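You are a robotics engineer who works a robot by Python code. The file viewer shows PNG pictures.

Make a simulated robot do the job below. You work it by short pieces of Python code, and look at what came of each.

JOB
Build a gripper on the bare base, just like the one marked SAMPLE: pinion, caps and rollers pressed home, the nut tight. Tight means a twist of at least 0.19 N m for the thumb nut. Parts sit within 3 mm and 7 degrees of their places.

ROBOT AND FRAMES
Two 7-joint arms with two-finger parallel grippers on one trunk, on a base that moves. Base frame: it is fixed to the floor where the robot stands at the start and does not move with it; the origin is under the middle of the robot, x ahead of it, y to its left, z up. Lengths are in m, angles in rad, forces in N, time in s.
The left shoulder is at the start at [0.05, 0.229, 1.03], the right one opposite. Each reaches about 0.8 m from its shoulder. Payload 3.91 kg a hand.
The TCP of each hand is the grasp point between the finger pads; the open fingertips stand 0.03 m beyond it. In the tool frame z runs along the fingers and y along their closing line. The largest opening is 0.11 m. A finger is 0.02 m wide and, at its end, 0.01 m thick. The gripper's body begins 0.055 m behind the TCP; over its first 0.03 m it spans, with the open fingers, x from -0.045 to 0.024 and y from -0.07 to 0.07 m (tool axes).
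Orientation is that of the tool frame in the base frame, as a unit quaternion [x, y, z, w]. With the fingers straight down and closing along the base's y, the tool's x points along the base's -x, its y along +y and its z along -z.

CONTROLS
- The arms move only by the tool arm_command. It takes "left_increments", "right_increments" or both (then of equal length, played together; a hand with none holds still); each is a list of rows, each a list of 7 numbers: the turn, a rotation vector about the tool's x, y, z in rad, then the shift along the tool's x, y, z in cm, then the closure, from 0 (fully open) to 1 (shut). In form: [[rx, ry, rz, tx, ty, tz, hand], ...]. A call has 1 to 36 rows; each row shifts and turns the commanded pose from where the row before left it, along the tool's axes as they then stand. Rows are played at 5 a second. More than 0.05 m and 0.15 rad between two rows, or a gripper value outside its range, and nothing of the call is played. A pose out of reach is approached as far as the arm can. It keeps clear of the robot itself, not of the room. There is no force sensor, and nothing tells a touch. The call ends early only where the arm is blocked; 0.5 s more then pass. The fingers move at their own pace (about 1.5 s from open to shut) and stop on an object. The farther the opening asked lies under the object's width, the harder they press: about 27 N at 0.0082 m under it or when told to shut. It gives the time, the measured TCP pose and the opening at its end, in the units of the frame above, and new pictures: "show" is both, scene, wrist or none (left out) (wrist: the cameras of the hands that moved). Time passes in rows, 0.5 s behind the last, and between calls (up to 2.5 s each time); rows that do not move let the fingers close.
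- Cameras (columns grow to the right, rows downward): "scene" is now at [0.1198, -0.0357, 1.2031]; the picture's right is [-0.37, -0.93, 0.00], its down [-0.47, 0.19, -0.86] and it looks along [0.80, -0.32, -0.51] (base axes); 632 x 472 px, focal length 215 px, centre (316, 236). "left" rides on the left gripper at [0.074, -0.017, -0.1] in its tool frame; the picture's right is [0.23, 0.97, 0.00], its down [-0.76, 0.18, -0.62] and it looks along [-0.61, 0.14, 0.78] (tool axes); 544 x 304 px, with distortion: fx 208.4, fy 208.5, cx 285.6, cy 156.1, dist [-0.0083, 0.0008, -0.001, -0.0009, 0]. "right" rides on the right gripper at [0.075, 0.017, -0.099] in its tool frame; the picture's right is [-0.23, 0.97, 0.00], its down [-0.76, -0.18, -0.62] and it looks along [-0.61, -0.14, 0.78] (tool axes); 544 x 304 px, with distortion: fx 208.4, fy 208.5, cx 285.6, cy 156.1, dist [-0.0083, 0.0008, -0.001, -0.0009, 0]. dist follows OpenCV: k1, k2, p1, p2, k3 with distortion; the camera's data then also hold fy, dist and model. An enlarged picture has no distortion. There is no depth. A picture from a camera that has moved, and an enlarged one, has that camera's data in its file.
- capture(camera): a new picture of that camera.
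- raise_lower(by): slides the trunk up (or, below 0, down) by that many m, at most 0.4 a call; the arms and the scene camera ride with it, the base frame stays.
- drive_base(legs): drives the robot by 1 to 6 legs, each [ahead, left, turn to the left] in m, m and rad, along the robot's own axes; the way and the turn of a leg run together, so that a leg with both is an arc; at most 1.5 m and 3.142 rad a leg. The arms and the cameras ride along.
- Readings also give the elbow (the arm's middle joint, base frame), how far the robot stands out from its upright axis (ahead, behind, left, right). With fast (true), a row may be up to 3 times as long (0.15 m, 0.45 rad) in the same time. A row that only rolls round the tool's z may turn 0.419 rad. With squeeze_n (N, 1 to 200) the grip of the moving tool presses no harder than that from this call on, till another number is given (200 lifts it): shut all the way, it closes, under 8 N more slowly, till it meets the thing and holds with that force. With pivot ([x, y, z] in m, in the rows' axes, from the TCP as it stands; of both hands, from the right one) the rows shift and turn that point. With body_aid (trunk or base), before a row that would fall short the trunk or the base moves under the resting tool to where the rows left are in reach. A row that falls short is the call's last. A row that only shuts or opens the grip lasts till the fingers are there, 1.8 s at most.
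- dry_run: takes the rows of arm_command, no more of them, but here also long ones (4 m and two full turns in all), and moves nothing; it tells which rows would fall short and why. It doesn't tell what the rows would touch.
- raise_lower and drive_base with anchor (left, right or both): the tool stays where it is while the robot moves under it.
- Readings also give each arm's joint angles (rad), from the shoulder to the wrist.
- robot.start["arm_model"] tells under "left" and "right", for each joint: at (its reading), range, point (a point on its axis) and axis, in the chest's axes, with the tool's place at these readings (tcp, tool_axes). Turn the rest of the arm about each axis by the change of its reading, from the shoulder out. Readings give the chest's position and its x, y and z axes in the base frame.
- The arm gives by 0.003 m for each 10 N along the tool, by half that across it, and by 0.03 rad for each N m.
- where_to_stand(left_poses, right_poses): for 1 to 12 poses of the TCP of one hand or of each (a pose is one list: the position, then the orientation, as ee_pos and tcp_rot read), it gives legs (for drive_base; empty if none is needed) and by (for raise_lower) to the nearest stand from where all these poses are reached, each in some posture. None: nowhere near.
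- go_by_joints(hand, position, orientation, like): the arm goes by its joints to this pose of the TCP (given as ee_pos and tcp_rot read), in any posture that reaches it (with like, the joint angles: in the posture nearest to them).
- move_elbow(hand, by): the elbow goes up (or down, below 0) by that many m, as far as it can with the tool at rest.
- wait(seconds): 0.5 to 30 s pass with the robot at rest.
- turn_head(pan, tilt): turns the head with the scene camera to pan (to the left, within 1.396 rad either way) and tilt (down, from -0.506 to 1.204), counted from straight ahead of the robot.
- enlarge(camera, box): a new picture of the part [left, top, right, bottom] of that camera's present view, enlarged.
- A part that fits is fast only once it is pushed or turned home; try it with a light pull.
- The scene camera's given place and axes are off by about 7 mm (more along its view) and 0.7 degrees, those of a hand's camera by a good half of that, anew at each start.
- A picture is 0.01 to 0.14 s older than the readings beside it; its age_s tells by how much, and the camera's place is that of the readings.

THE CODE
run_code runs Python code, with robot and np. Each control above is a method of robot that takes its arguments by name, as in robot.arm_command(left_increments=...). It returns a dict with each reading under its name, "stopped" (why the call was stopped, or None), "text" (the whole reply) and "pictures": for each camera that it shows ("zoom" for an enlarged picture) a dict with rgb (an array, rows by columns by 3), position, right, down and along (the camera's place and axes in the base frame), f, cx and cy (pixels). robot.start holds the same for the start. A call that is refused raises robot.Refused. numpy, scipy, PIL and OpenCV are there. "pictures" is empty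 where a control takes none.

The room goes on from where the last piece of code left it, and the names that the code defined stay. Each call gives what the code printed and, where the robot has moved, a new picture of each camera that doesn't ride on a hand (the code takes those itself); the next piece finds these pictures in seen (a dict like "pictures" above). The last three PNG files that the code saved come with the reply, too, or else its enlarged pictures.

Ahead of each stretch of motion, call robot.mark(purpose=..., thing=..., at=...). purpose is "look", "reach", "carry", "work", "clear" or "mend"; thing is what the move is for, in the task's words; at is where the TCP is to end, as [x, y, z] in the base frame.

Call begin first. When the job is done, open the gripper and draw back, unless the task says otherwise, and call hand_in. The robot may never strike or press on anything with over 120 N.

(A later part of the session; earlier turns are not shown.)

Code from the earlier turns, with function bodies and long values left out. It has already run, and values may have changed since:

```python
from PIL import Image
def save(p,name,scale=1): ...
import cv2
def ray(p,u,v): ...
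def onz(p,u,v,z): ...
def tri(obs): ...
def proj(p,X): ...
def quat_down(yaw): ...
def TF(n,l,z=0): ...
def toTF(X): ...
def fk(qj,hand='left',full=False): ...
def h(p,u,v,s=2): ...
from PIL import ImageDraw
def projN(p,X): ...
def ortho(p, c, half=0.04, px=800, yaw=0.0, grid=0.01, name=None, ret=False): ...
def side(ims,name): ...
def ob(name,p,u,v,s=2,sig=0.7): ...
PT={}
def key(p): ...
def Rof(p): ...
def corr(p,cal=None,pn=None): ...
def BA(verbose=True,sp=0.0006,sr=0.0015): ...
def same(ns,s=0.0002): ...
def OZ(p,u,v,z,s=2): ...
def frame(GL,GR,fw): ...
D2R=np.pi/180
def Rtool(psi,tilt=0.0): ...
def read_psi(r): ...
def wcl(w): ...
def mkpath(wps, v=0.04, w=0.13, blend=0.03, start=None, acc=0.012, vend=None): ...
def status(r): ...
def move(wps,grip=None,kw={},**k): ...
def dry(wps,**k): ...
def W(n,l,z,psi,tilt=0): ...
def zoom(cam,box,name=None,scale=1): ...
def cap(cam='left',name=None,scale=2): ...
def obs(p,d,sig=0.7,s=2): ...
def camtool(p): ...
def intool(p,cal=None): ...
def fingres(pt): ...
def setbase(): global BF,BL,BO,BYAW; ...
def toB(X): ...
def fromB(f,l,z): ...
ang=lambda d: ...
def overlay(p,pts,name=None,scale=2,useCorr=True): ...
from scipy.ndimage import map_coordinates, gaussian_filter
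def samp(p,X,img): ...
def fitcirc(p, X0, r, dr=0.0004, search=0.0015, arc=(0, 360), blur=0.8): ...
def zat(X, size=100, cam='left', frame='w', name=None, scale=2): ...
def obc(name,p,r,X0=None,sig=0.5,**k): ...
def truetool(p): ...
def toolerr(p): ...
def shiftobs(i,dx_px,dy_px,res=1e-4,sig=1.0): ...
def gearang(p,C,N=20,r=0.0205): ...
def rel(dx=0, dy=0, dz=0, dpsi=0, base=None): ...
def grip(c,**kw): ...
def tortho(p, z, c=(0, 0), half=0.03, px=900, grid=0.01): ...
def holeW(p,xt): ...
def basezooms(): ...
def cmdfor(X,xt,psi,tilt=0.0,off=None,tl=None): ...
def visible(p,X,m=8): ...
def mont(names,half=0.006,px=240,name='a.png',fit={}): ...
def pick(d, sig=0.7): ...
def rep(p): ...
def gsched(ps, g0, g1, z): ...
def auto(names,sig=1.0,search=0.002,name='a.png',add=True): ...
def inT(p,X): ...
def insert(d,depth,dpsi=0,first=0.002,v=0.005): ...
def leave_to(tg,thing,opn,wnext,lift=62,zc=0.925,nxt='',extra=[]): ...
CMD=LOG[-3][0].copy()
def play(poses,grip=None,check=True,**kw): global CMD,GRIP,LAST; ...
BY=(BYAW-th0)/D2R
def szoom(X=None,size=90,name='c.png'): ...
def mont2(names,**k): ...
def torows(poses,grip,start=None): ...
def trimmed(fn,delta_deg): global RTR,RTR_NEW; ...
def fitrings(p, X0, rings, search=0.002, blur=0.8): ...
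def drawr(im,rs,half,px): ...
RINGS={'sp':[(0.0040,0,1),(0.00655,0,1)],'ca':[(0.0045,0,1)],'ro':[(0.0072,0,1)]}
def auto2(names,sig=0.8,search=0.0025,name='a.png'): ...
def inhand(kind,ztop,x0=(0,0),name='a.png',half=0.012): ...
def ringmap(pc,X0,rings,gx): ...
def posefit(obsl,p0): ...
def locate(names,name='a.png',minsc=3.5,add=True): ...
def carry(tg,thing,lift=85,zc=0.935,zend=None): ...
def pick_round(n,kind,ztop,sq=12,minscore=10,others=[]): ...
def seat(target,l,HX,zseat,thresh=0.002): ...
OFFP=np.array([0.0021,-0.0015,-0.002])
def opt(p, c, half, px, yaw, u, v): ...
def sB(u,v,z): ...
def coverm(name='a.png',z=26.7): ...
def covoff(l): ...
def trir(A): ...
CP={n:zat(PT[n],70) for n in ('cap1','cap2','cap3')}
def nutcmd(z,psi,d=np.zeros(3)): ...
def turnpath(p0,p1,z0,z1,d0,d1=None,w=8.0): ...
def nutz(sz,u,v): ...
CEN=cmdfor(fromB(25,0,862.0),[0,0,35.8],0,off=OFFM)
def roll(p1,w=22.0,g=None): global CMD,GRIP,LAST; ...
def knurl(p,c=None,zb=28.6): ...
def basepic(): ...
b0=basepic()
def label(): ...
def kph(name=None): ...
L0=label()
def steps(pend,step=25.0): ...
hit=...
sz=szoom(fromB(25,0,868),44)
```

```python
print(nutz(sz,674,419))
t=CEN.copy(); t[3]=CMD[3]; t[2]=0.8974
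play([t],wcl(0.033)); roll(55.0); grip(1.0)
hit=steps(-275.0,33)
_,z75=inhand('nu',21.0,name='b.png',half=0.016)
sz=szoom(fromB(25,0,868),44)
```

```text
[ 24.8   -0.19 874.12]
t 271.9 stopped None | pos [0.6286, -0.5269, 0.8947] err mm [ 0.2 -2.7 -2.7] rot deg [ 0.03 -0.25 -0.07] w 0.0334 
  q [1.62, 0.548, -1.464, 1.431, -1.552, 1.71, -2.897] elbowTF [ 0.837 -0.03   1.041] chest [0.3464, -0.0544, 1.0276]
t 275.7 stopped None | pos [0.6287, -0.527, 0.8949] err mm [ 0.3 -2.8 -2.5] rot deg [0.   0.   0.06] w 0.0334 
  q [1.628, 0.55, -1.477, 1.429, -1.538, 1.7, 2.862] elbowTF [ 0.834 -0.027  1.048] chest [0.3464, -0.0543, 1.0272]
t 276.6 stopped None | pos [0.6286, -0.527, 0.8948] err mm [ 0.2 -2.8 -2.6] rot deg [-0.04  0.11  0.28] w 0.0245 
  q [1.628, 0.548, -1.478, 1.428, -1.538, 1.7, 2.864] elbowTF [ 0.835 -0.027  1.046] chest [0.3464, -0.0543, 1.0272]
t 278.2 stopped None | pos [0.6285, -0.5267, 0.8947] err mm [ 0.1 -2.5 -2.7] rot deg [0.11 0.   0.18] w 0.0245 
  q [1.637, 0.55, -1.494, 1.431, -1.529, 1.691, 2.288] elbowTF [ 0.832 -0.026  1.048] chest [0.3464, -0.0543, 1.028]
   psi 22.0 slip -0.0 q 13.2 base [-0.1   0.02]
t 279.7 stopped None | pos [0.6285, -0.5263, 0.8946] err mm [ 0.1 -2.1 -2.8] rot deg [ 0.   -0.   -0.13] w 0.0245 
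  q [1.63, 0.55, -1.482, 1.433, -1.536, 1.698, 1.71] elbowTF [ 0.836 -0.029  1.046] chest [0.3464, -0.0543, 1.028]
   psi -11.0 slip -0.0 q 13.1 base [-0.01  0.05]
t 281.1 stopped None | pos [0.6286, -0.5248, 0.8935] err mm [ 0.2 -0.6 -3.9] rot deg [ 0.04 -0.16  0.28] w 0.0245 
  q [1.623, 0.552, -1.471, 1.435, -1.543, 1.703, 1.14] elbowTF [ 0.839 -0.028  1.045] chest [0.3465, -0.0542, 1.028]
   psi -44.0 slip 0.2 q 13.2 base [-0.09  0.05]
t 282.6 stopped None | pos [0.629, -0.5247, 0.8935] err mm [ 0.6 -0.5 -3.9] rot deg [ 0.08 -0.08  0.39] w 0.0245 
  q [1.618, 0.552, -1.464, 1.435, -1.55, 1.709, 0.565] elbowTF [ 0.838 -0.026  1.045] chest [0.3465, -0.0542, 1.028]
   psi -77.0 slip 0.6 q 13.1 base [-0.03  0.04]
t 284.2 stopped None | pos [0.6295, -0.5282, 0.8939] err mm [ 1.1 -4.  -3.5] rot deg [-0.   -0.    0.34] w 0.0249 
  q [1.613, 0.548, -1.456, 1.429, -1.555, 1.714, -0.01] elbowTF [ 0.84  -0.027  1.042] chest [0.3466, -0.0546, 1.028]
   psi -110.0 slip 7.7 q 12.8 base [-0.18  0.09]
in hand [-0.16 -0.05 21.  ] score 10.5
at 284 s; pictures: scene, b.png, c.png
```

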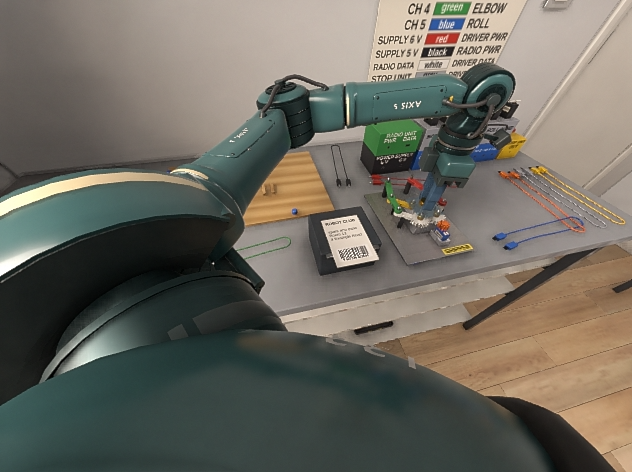

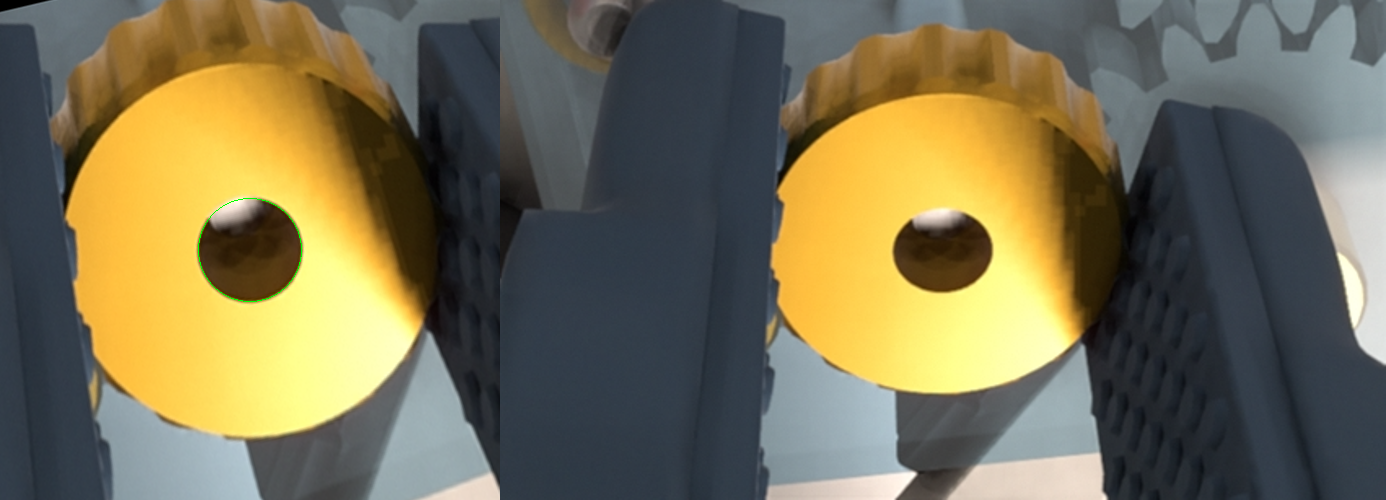

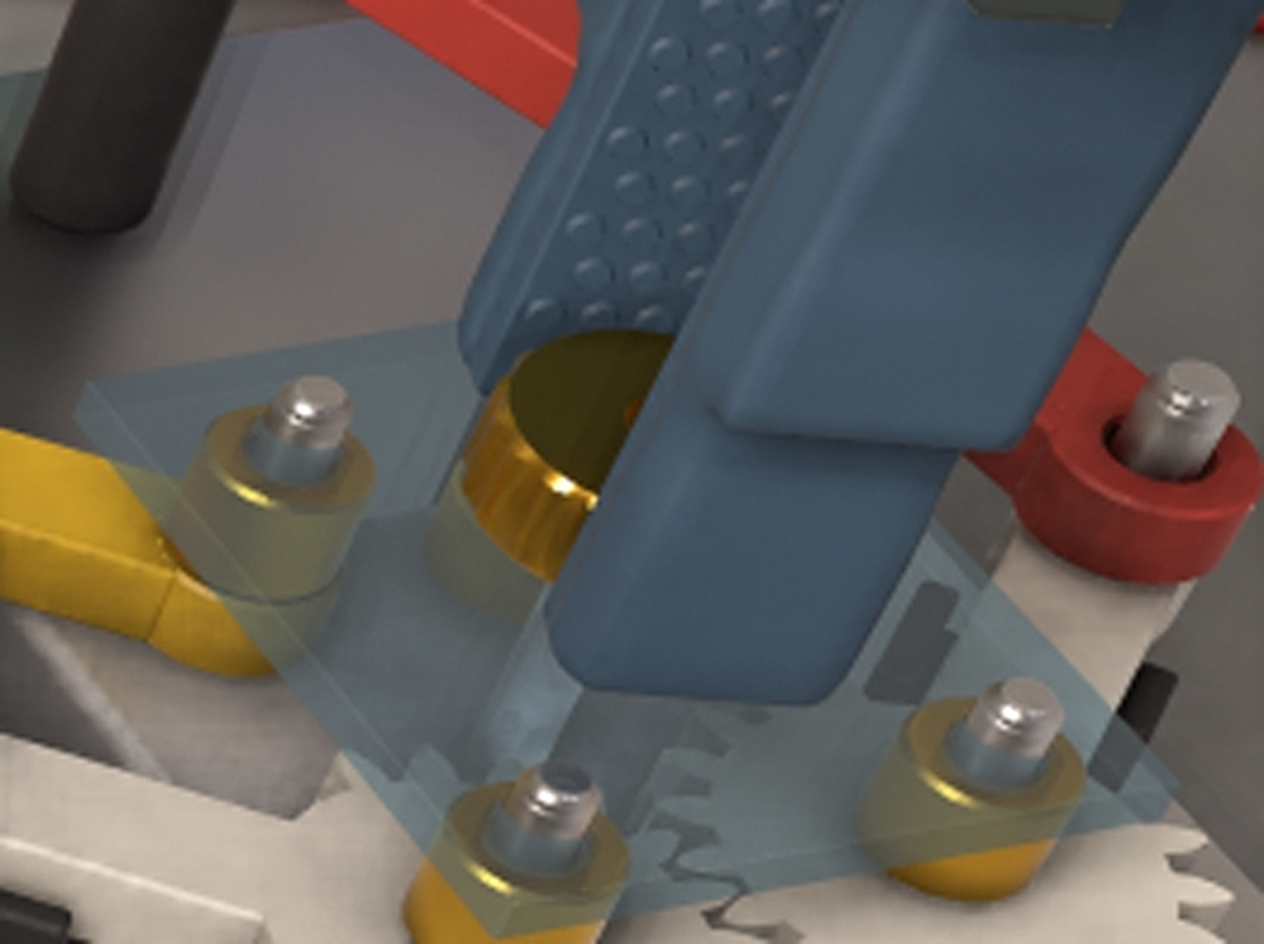

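```python
grip(1.0,squeeze_n=22)
k0=kph()[0]
for i in range(4):
    roll(CMD[3]-15,w=6); k,q=kph(); d=(k-k0+2.5)%20-2.5; k0=k; L=label()
    print('   psi',CMD[3],'slip %.1f q %.1f'%(d,q),'base',L-L0)
    if d>11 or np.linalg.norm(L-L0)>2.5: break
_,z76=inhand('nu',21.0,name='b.png',half=0.016)
sz=szoom(fromB(25,0,868),44)
```

```text
t 284.7 stopped None | pos [0.6295, -0.5281, 0.8939] err mm [ 1.1 -3.9 -3.5] rot deg [ 0.05 -0.1   0.08] w 0.0243 
  q [1.613, 0.548, -1.456, 1.429, -1.555, 1.712, -0.016] elbowTF [ 0.84  -0.027  1.042] chest [0.3466, -0.0545, 1.028]
t 286.3 stopped None | pos [0.6292, -0.5282, 0.8939] err mm [ 0.8 -4.  -3.5] rot deg [0.11 0.04 0.54] w 0.0246 
  q [1.609, 0.548, -1.452, 1.429, -1.557, 1.714, -0.272] elbowTF [ 0.835 -0.028  1.041] chest [0.3464, -0.0544, 1.028]
   psi -125.0 slip 5.4 q 13.5 base [-0.11  0.06]
t 287.6 stopped None | pos [0.6289, -0.5264, 0.8931] err mm [ 0.5 -2.2 -4.3] rot deg [0.09 0.13 0.43] w 0.0242 
  q [1.607, 0.546, -1.449, 1.429, -1.559, 1.716, -0.532] elbowTF [ 0.835 -0.028  1.041] chest [0.3464, -0.0543, 1.028]
   psi -140.0 slip 14.6 q 13.3 base [-0.07  0.03]
in hand [-0.64 -0.06 21.  ] score 4.3
at 288 s; pictures: scene, b.png, c.png
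```

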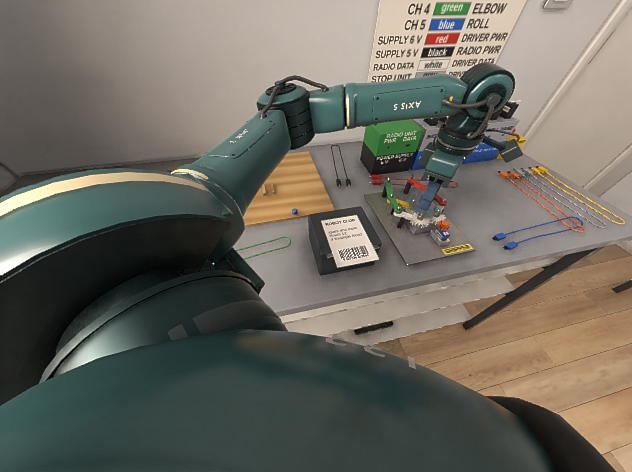

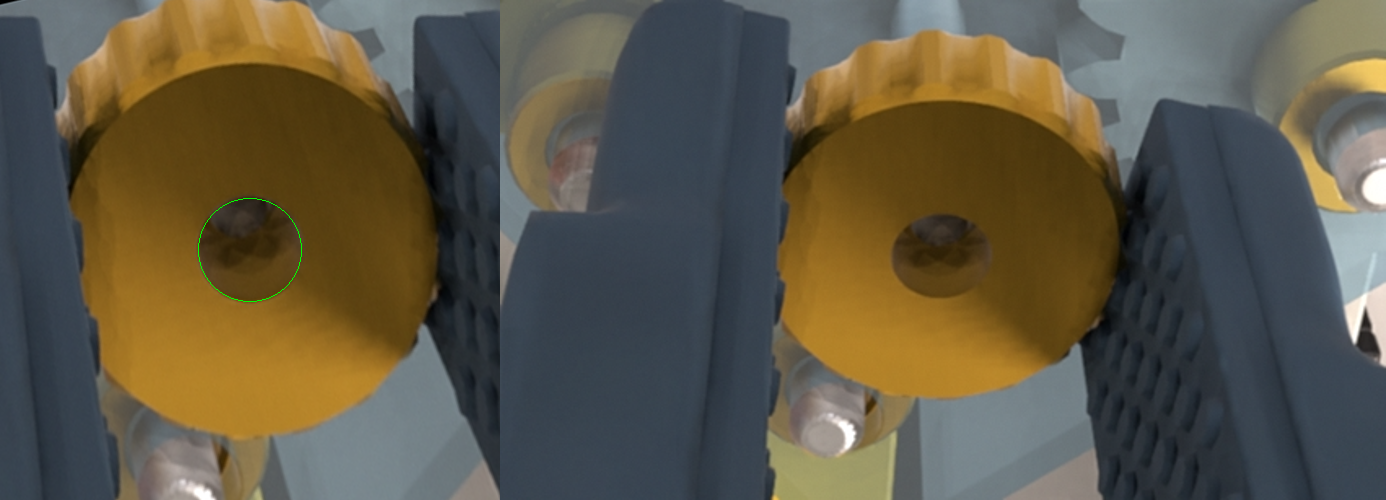

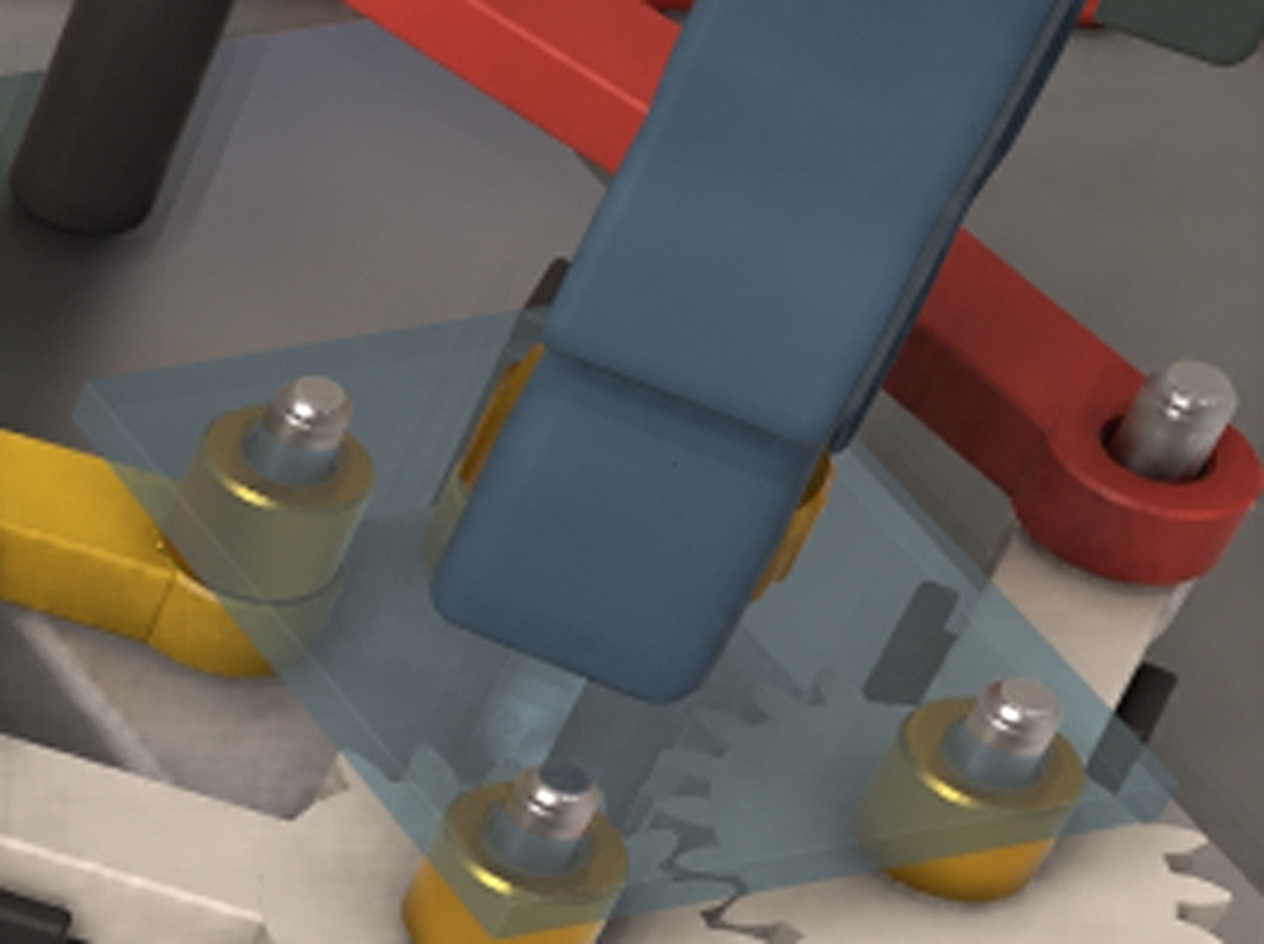

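```python
grip(1.0,squeeze_n=200)
k0=kph()[0]
for i in range(3):
    roll(CMD[3]-15,w=6); k,q=kph(); d=(k-k0+2.5)%20-2.5; k0=k; L=label()
    print('   psi',CMD[3],'slip %.1f q %.1f'%(d,q),'base',L-L0)
    if (d>13 and i>0) or np.linalg.norm(L-L0)>2.5: break
_,z77=inhand('nu',21.0,name='b.png',half=0.016)
sz=szoom(fromB(25,0,868),44)
```

```text
t 288.0 stopped None | pos [0.6289, -0.5264, 0.8931] err mm [ 0.5 -2.2 -4.3] rot deg [0.11 0.02 0.09] w 0.024 
  q [1.607, 0.546, -1.449, 1.429, -1.559, 1.716, -0.539] elbowTF [ 0.835 -0.028  1.041] chest [0.3464, -0.0543, 1.028]
t 289.5 stopped None | pos [0.6288, -0.5262, 0.893] err mm [ 0.4 -2.  -4.4] rot deg [-0.01  0.11  0.5 ] w 0.024 
  q [1.606, 0.546, -1.445, 1.429, -1.559, 1.717, -0.796] elbowTF [ 0.837 -0.029  1.04 ] chest [0.3464, -0.0543, 1.028]
   psi -155.0 slip 2.3 q 13.5 base [-0.08  0.04]
t 291.2 stopped None | pos [0.6291, -0.526, 0.893] err mm [ 0.7 -1.8 -4.4] rot deg [ 0.23 -0.01  0.37] w 0.0238 
  q [1.623, 0.548, -1.47, 1.429, -1.543, 1.707, -1.058] elbowTF [ 0.835 -0.029  1.046] chest [0.3465, -0.0545, 1.0274]
   psi -170.0 slip 2.3 q 13.4 base [-0.11  0.08]
t 292.7 stopped None | pos [0.6295, -0.5262, 0.8948] err mm [ 1.1 -2.  -2.6] rot deg [ 0.22 -0.04  0.1 ] w 0.0244 
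  q [1.621, 0.55, -1.464, 1.431, -1.546, 1.71, -1.323] elbowTF [ 0.837 -0.027  1.043] chest [0.3465, -0.0545, 1.0274]
   psi -185.0 slip 10.8 q 12.7 base [-0.11  0.06]
in hand [ 0.44 -0.19 21.  ] score 6.0
at 293 s; pictures: scene, b.png, c.png
```

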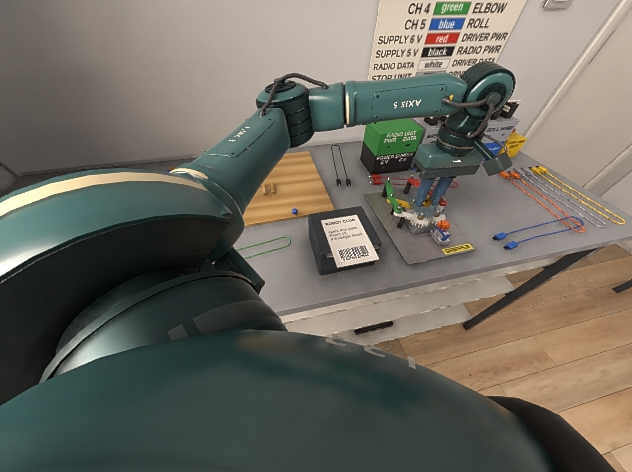

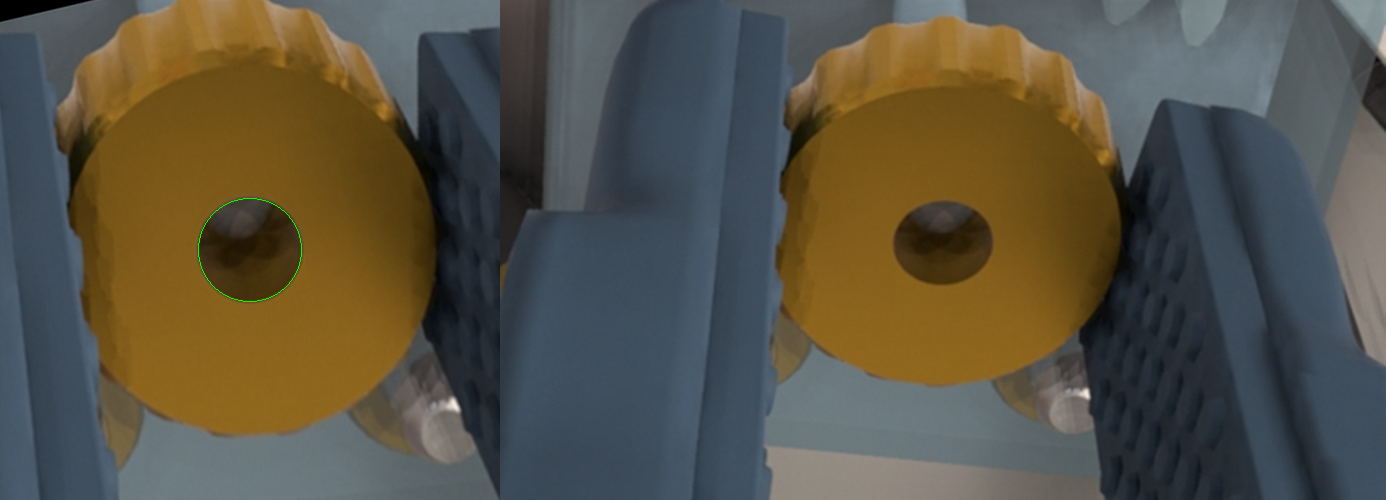

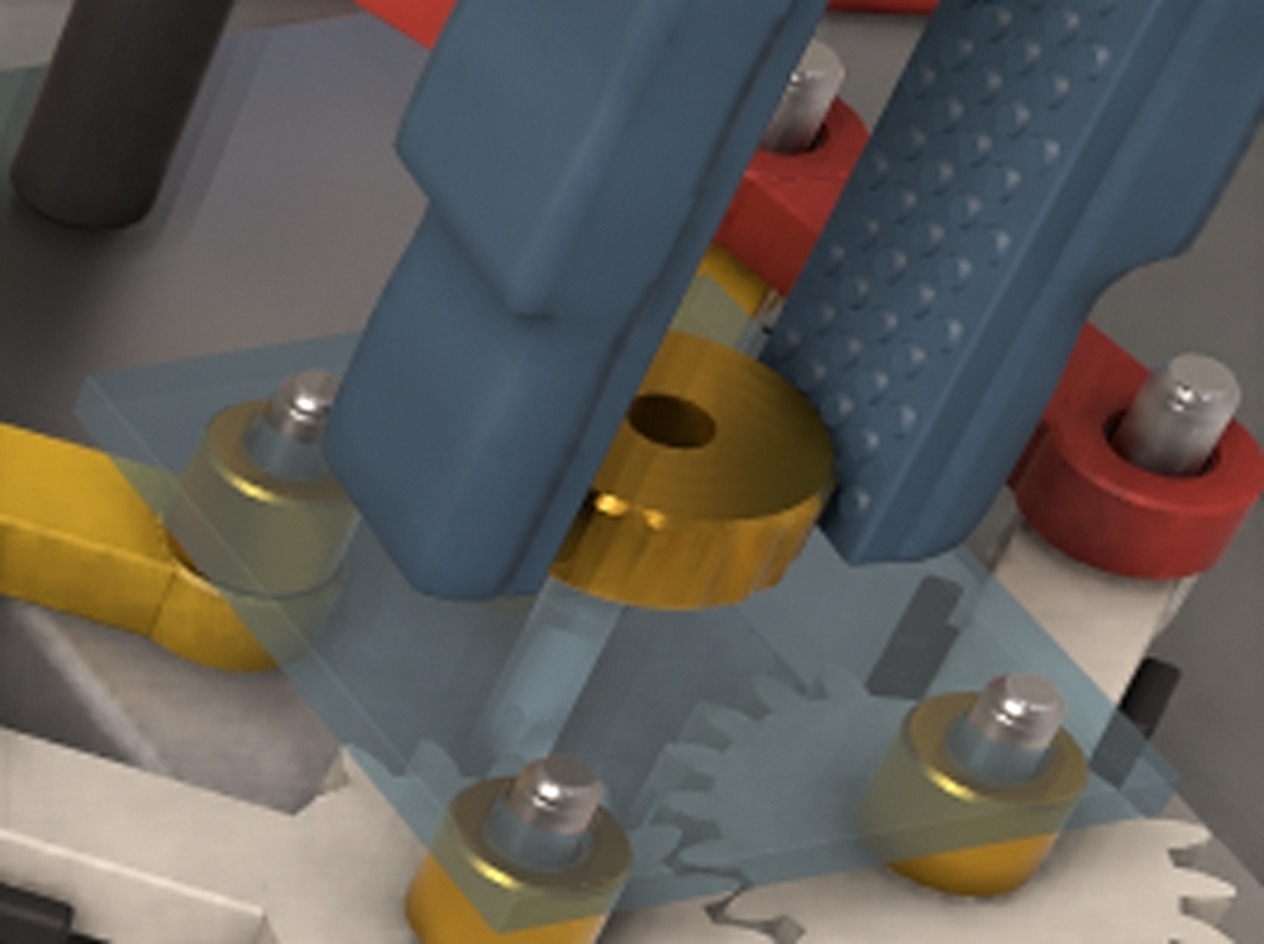

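```python
k0=kph()[0]; n_=0
for i in range(4):
    roll(CMD[3]-15,w=6); k,q=kph(); d=(k-k0+2.0)%20-2.0; k0=k; L=label()
    print('   psi',CMD[3],'slip %.1f q %.1f'%(d,q),'base',L-L0)
    n_=n_+1 if d>12 else 0
    if n_>=2 or np.linalg.norm(L-L0)>2.5: break
_,z78=inhand('nu',21.0,name='b.png',half=0.016)
sz=szoom(fromB(25,0,868),44)
```

```text
t 293.9 stopped None | pos [0.6298, -0.5264, 0.8953] err mm [ 1.4 -2.2 -2.1] rot deg [0.15 0.07 0.38] w 0.0242 
  q [1.62, 0.548, -1.459, 1.428, -1.546, 1.714, -1.583] elbowTF [ 0.837 -0.027  1.044] chest [0.3465, -0.0543, 1.0274]
   psi -200.0 slip 14.5 q 13.1 base [-0.04  0.08]
t 295.1 stopped None | pos [0.6298, -0.5276, 0.8963] err mm [ 1.4 -3.4 -1.1] rot deg [0.26 0.   0.56] w 0.0245 
  q [1.616, 0.546, -1.456, 1.424, -1.55, 1.717, -1.845] elbowTF [ 0.837 -0.027  1.044] chest [0.3465, -0.0542, 1.0274]
   psi -215.0 slip 14.4 q 13.4 base [-0.12  0.06]
in hand [ 1.53 -0.33 21.  ] score 5.9
at 295 s; pictures: scene, b.png, c.png
```

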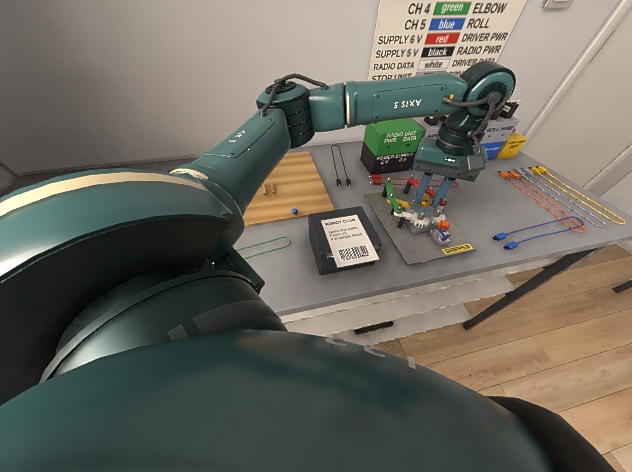

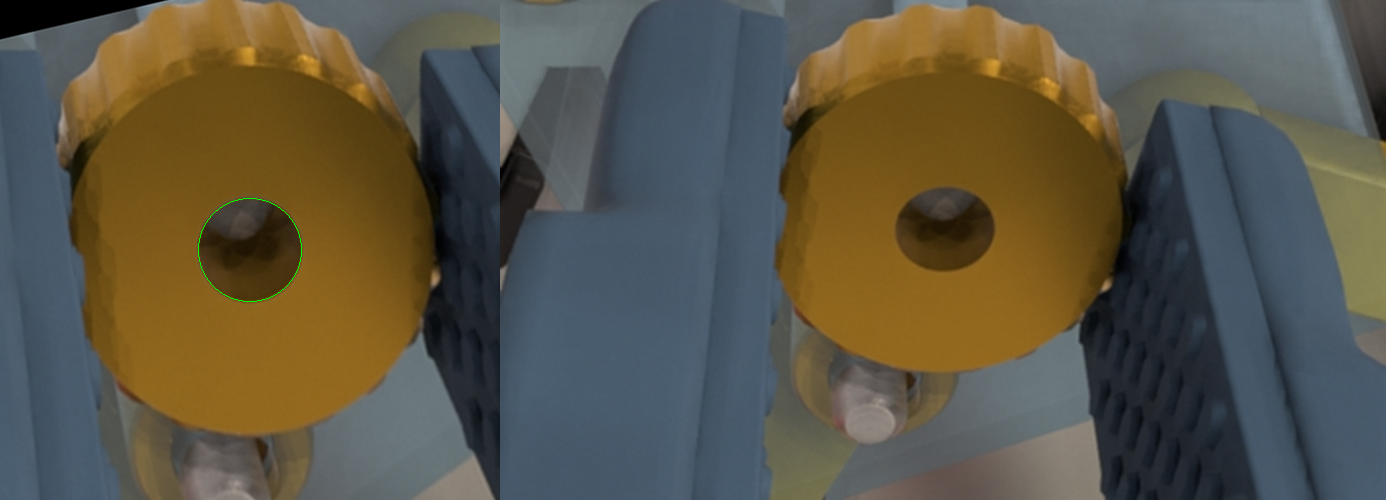

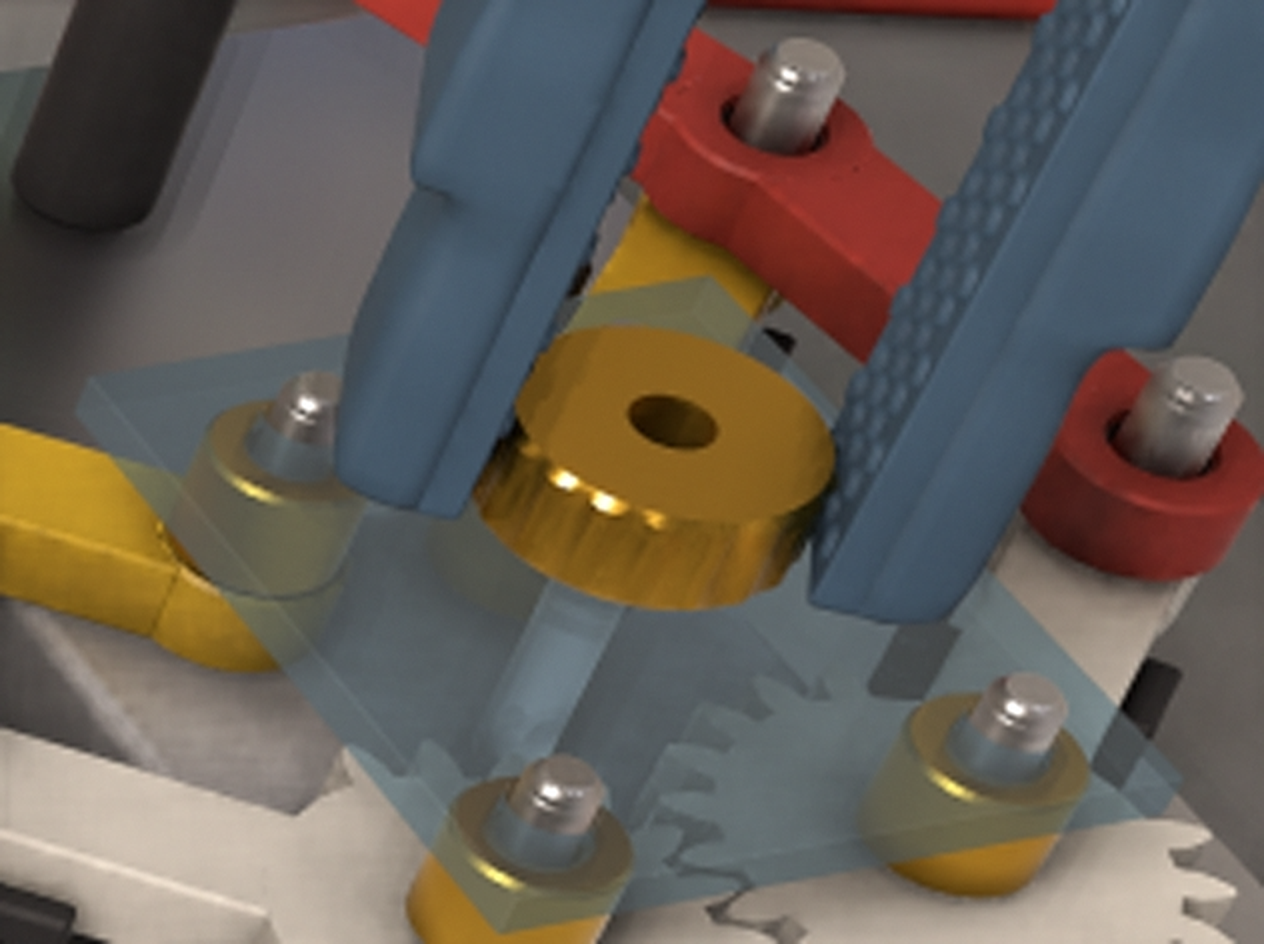

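```python
from scipy.spatial import ConvexHull
from scipy.optimize import least_squares
from scipy.ndimage import map_coordinates
def blueness(p):
    r=gaussian_filter(p['rgb'].astype(float),(1,1,0)); return (r[...,2]-r[...,1])/(r.sum(-1)+20)
CAPM=[(4.8,0.0),(7.1,2.4),(7.1,12.0)]
def caphull(pc,X,sgn,model=None):
    a=np.linspace(0,2*np.pi,90,endpoint=False); P=np.concatenate([X+np.stack([r*np.cos(a),r*np.sin(a),np.full_like(a,sgn*dz)],-1)/1000 for r,dz in (model or CAPM)])
    uv=projN(pc,P); hh=ConvexHull(uv); return uv[hh.vertices],P[hh.vertices]
def capfit(p,X0,frame='t',freez=False,name=None,use=None):
    pc=intool(p) if frame=='t' else corr(p); sgn=1 if frame=='t' else -1; B=blueness(p); X=np.array(X0,float)
    for rng in (45,20,10):
        uv,P=caphull(pc,X,sgn); T=np.roll(uv,-1,0)-np.roll(uv,1,0); N=np.stack([T[:,1],-T[:,0]],1); N/=np.linalg.norm(N,axis=1)[:,None]
        if ((uv-uv.mean(0))*N).sum()<0: N=-N
        t=np.arange(-rng,rng+0.01,0.5); S=map_coordinates(B,[uv[:,1,None]+N[:,1,None]*t,uv[:,0,None]+N[:,0,None]*t],order=1,mode='nearest')
        G=-np.gradient(gaussian_filter(S,(0,2)),axis=1); j=G.argmax(1); E=uv+N*t[j][:,None]; ok=G.max(1)>0.4*np.median(G.max(1))
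        if use is not None: ok&=use(P-X)
        def f(d):
            dd=np.r_[d,0][:3]/1000; return (((projN(pc,P+dd)-E)*N).sum(1))[ok]
        s=least_squares(f,np.zeros(3 if (freez and rng<20) else 2),loss='cauchy',f_scale=max(1.0,rng/8)); X=X+np.r_[s.x,0][:3]/1000
    im=Image.fromarray(p['rgb']).resize((p['rgb'].shape[1]*2,p['rgb'].shape[0]*2),Image.BICUBIC); d=ImageDraw.Draw(im)
    uv,_=caphull(pc,X,sgn); d.line([tuple(a*2+0.5) for a in np.r_[uv,uv[:1]]],fill=(0,255,0)); uv,_=caphull(pc,X,sgn,CAPM[:1]); d.line([tuple(a*2+0.5) for a in np.r_[uv,uv[:1]]],fill=(255,255,0))
    for e in E[ok]: d.point(tuple(e*2+0.5),fill=(255,0,0))
    if name: im.save(name)
    return X,np.median(np.abs(s.fun)),im
ims=[]
for n in CP:
    X0=PT[n].copy(); X0[2]=0.8205
    X,r,im=capfit(CP[n],X0,'w'); X2,r2,_=capfit(CP[n],X0,'w',True); print(n,toTF(X),r,toTF(X2),r2); ims.append(im.crop((244,0,844,614))); PT[n]=X
side(ims,'a.png')
```

```text
cap1 [1.1088 0.3193 0.8205] 0.9820231934656447 [1.1096 0.3206 0.818 ] 0.5386407438356708
cap2 [1.1153 0.2146 0.8205] 0.9620099944513401 [1.1159 0.2143 0.819 ] 0.38018437759781476
cap3 [1.133  0.143  0.8205] 0.9694350879285445 [1.1342 0.1415 0.818 ] 0.350468807240243
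at 295 s; pictures: a.png
```

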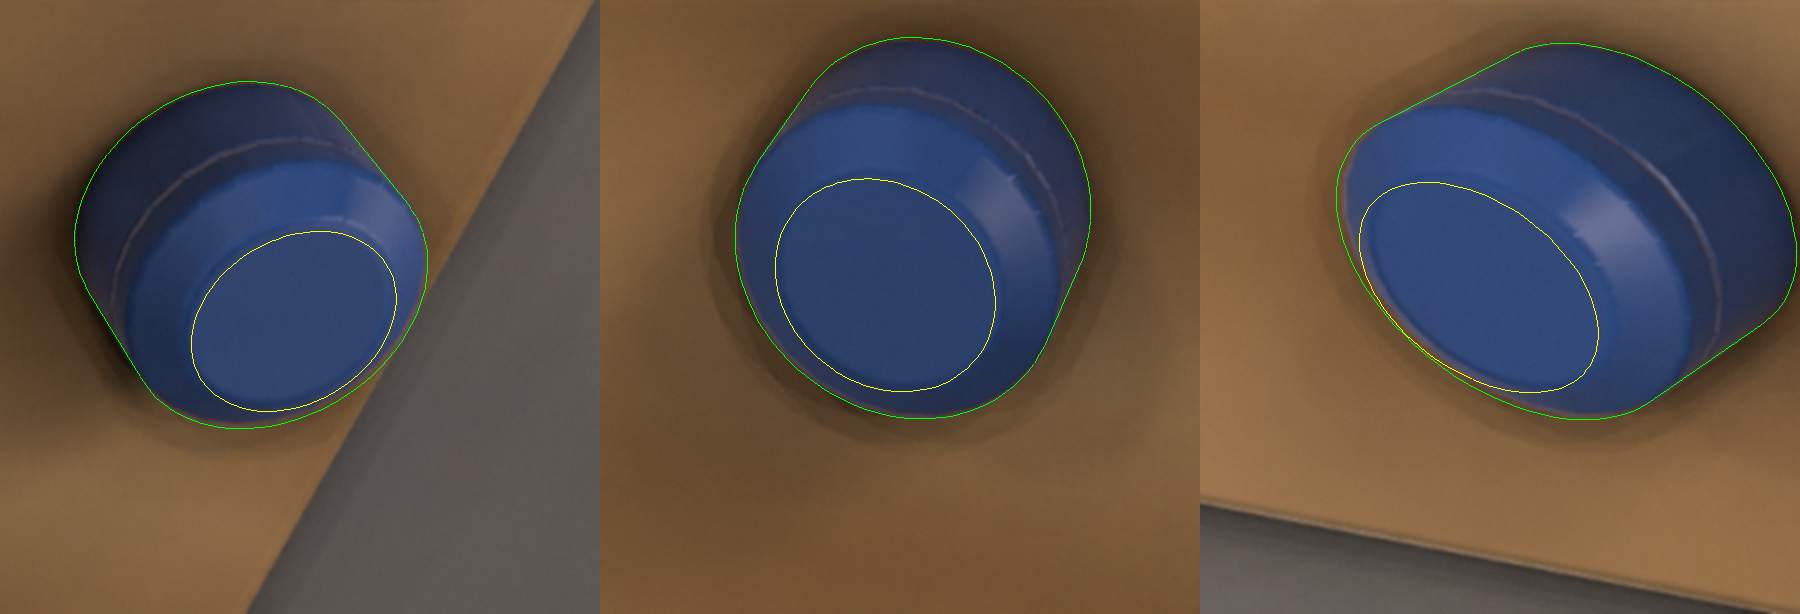

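```python
CAPM=[(4.7,0.0),(7.0,2.4),(7.0,12.0)]
OFFP2=OFFP+(TF(0,-0.0013,0)-TF(0,0,0))+np.array([0,0,-0.0016]); print(OFFP2)
def caplook(n,name='b.png'):
    g=cap('left','a.png'); z=zat(PT[n],80); m=inT(z,PT[n])
    X,r,im=capfit(z,m/1000,'t'); X2,r2,_=capfit(z,X,'t',True); im.save(name)
    print('prior',np.round(m,2),'fit',np.round(X*1000,2),round(r,2),'free z',np.round(X2*1000,2),round(r2,2)); return X*1000,X2*1000,r
tg=cmdfor(PT['cap3'],[0.5,0,46],BY-180,off=OFFP2); print(tg)
leave_to(tg,'thumb nut',0.034,0.028,lift=45,zc=0.925,nxt='cap')
m,m2,r=caplook('cap3')
sz=szoom(fromB(40,0,856),80); print(nutz(sz,0,0) is None)
```

```text
[ 0.0017 -0.0027 -0.0036]
[   1.1228   -0.199     0.8701 -179.002     0.    ]
t 296.2 stopped None | pos [0.6293, -0.5268, 0.8957] err mm [ 0.9 -2.6 -1.7] rot deg [ 0.15  0.05 -0.  ] w 0.0334 
  q [1.616, 0.548, -1.456, 1.428, -1.55, 1.716, -1.854] elbowTF [ 0.836 -0.03   1.04 ] chest [0.3464, -0.0543, 1.0274]
21 rows: every row is in reach
t 300.9 stopped None | pos [1.1231, -0.1994, 0.865] err mm [ 0.3 -0.4 -5.1] rot deg [ 0.23 -0.03  0.04] w 0.0284 
  q [1.449, 1.491, -1.337, 0.925, -1.649, 1.656, -2.677] elbowTF [0.851 0.253 1.027] chest [0.3465, -0.0548, 1.0322]
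prior [ 0.47  0.   44.55] fit [-1.8  -1.29 44.55] 0.51 free z [-1.67 -1.32 44.3 ] 0.61
False
at 301 s; pictures: scene, a.png, b.png, c.png
```

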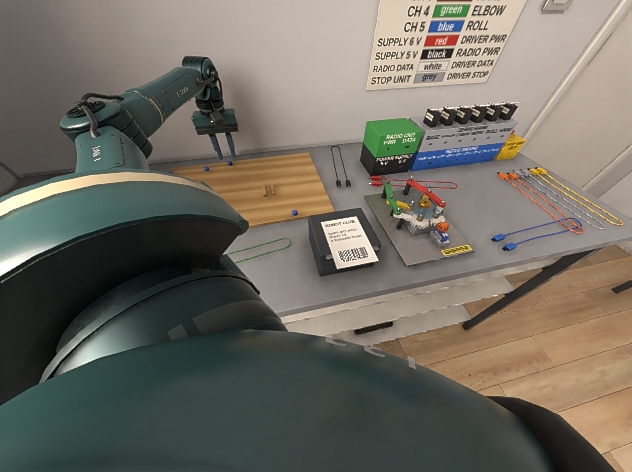

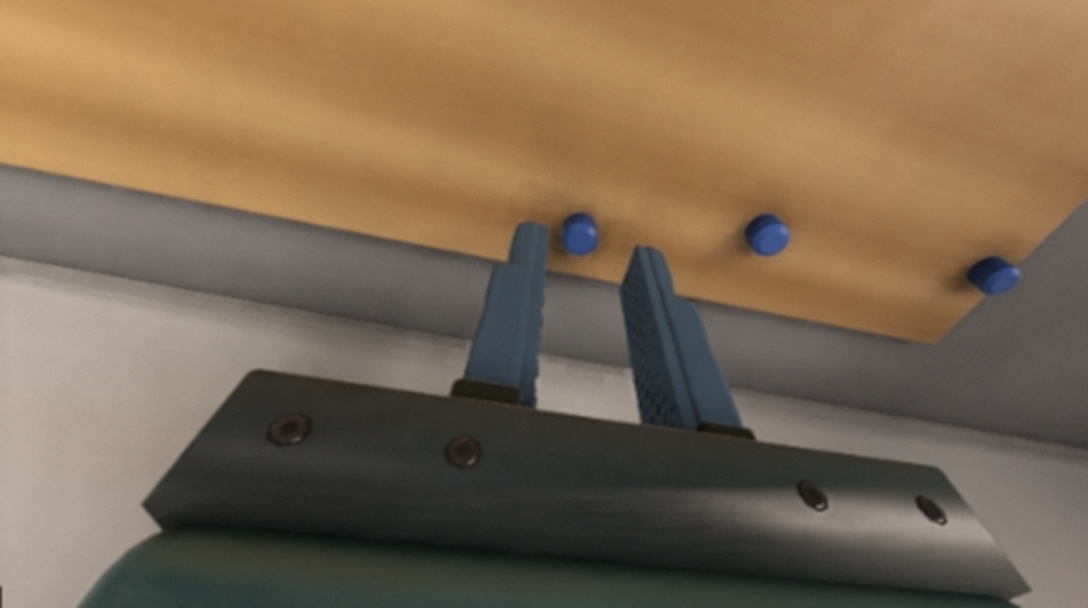

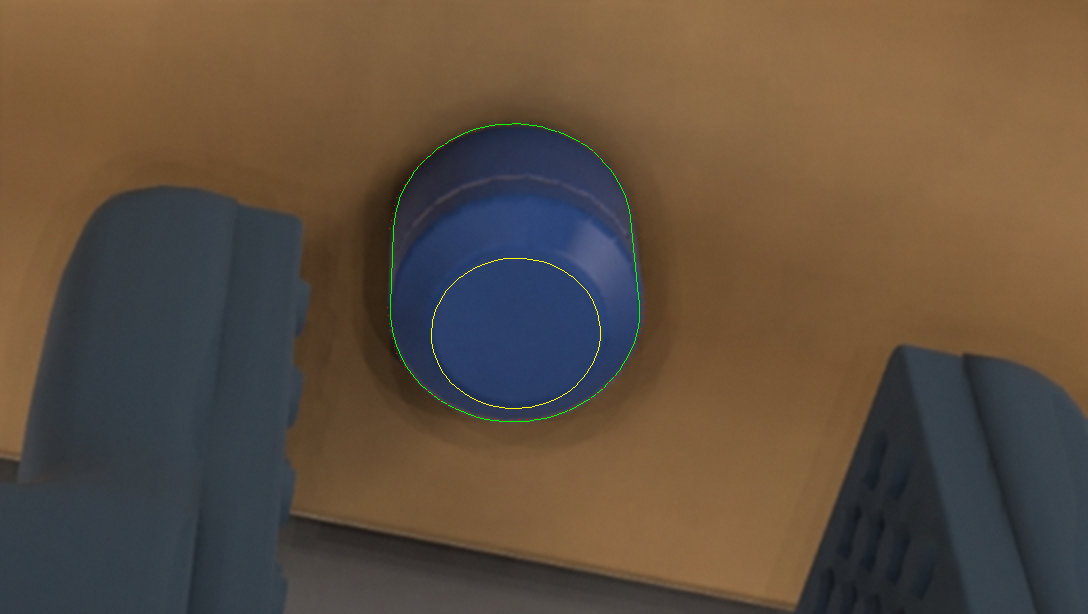

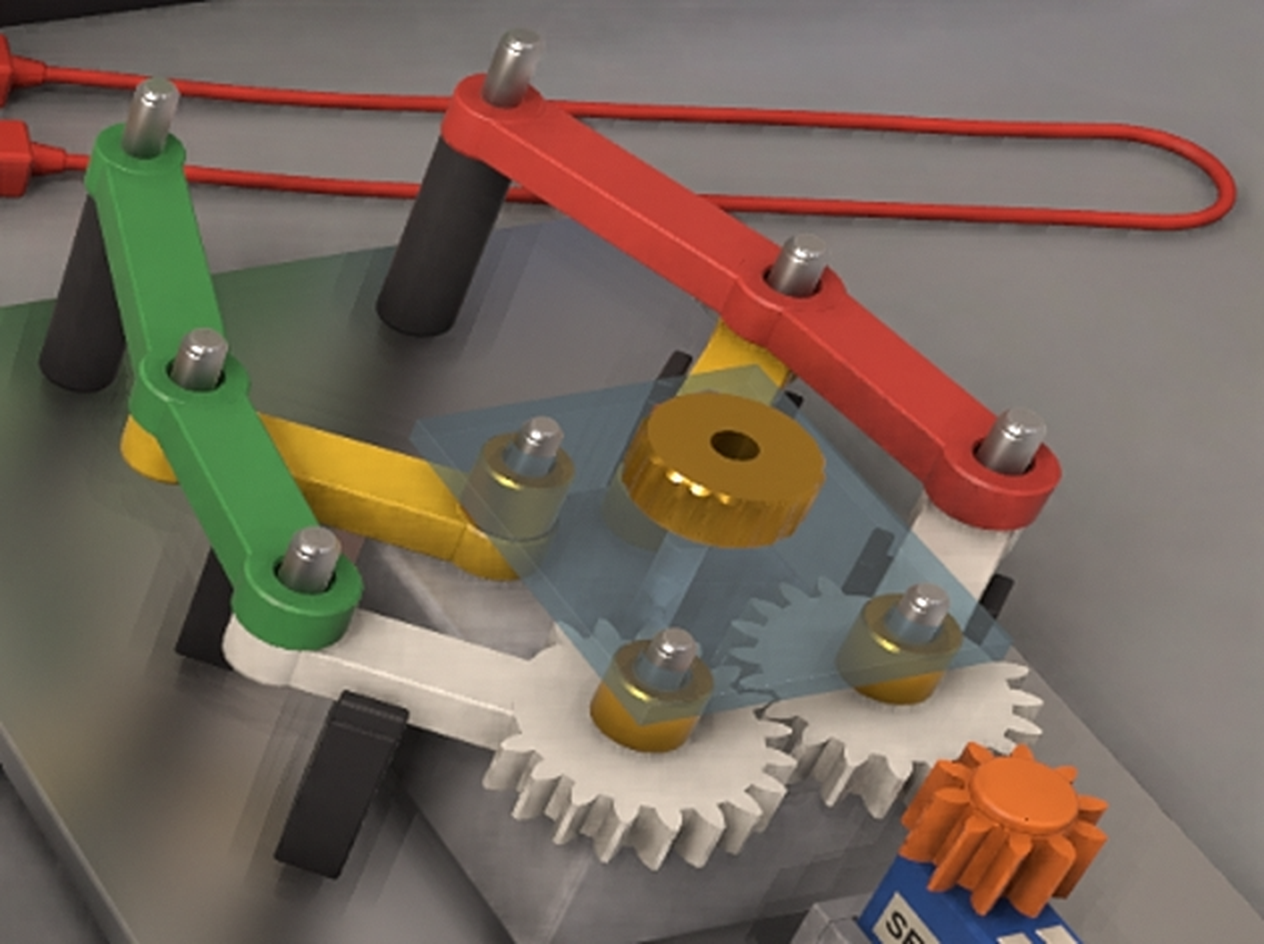

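```python
def capinhand(name='a.png',z0=20.5):
    z=zat(np.array([0,0,24])/1000,70,frame='t')
    use=lambda d: np.abs(d[:,0])>0.0025
    X,r,im=capfit(z,np.array([0.5,0,z0])/1000,'t',use=use); X2,r2,im2=capfit(z,X,'t',True,use=use); im2.save(name)
    print('in hand',np.round(X*1000,2),round(r,2),'free z',np.round(X2*1000,2),round(r2,2)); return X*1000,X2*1000
def cappick(m):
    move([rel(m[0]-0.5,m[1],-(m[2]-20.5))],v=0.012,acc=0.005,vend=0.004)
    grip(1.0,squeeze_n=200); return capinhand()
h1,h2=cappick((m+m2)/2)
```

```text
t 302.0 stopped None | pos [1.1238, -0.2016, 0.8415] err mm [-0.7 -0.7 -4.7] rot deg [ 0.23 -0.03  0.04] w 0.0284 
  q [1.391, 1.485, -1.361, 0.913, -1.606, 1.587, -2.681] elbowTF [0.854 0.255 1.025] chest [0.3466, -0.0548, 1.0322]
t 302.8 stopped None | pos [1.1238, -0.2016, 0.8416] err mm [-0.7 -0.7 -4.6] rot deg [ 0.23 -0.03  0.04] w 0.0134 
  q [1.391, 1.485, -1.361, 0.913, -1.606, 1.587, -2.681] elbowTF [0.854 0.255 1.025] chest [0.3465, -0.0548, 1.0322]
in hand [ 0.45 -0.25 20.5 ] 0.61 free z [-0.07 -0.03 21.44] 0.29
at 303 s; pictures: scene, a.png
```

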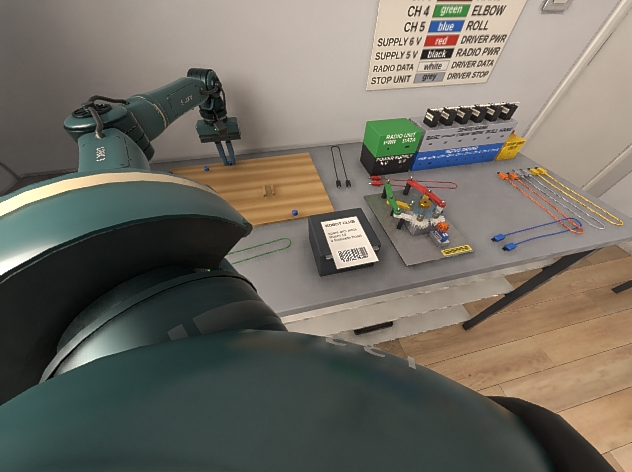

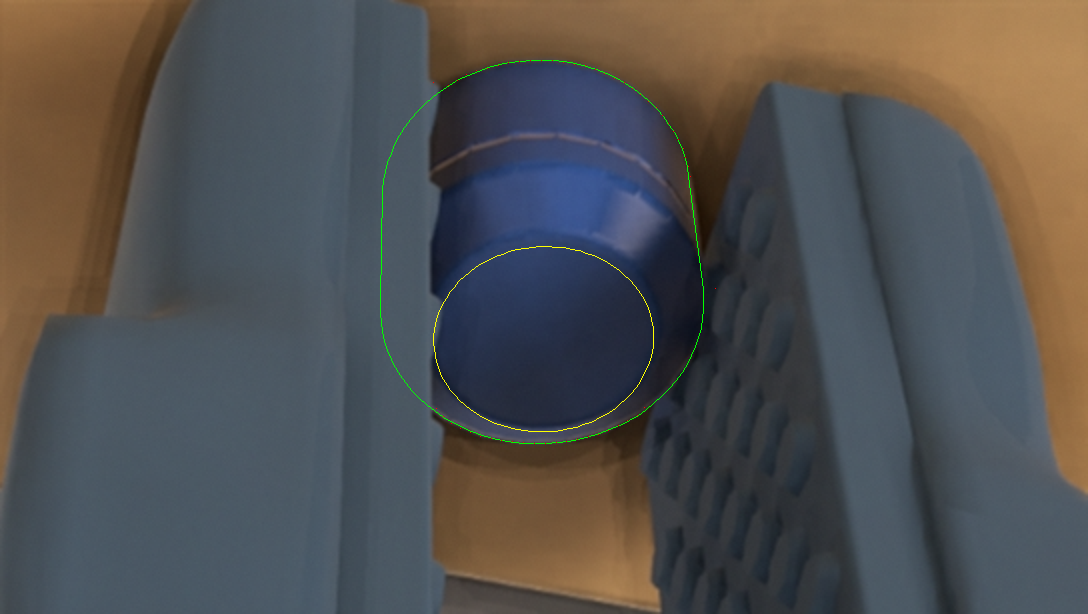

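```python
HXk=np.array([0.05,-0.05,33.25]); OFFB2=np.array([0.0026,-0.0031,-0.0013])
def abovepin(n,HX,thing,psi=None,dz=3.5,off=None,zc=0.94):
    X=PT[n]+np.array([0,0,dz/1000]); tg=cmdfor(X,HX,BY-180 if psi is None else psi,off=OFFB2 if off is None else off)
    carry(tg,thing,lift=90,zc=zc,zend=0.8544+HX[2]/1000)
abovepin('pYR',HXk,'cap')
l80=locate(['GL','GR','YL','YR','pGL','pGR','pYL','tR','tL'],name='a.png')
print(toB(holeW(l80,HXk))-toB(PT['pYR']))
z80=zat(np.array([3,0,32])/1000,70,frame='t',name='b.png')
sz=szoom(PT['pYR'],40)
```

```text
t 307.6 stopped None | pos [0.6647, -0.5905, 0.8972] err mm [ 0.6 -2.  -2.2] rot deg [-0.    0.    0.15] w 0.0134 
  q [1.588, 0.391, -1.401, 1.007, -1.653, 1.726, -1.494] elbowTF [ 0.808 -0.066  1.038] chest [0.3461, -0.0547, 1.0332]
used ['GL', 'YL', 'YR', 'pGL', 'pGR', 'pYL', 'tR', 'tL'] of 8 res [5.8 3.9 5.5 1.9 8.3 3.3 3.5 5.3]
toolerr [ 1.83 -2.43 -1.88] [ 0.03 -0.14 -0.03] PN [-0.23 -0.71  0.1  -1.34 -1.6  -2.89]
[-0.8932  0.3866  2.9183]
at 308 s; pictures: scene, a.png, b.png, c.png
```

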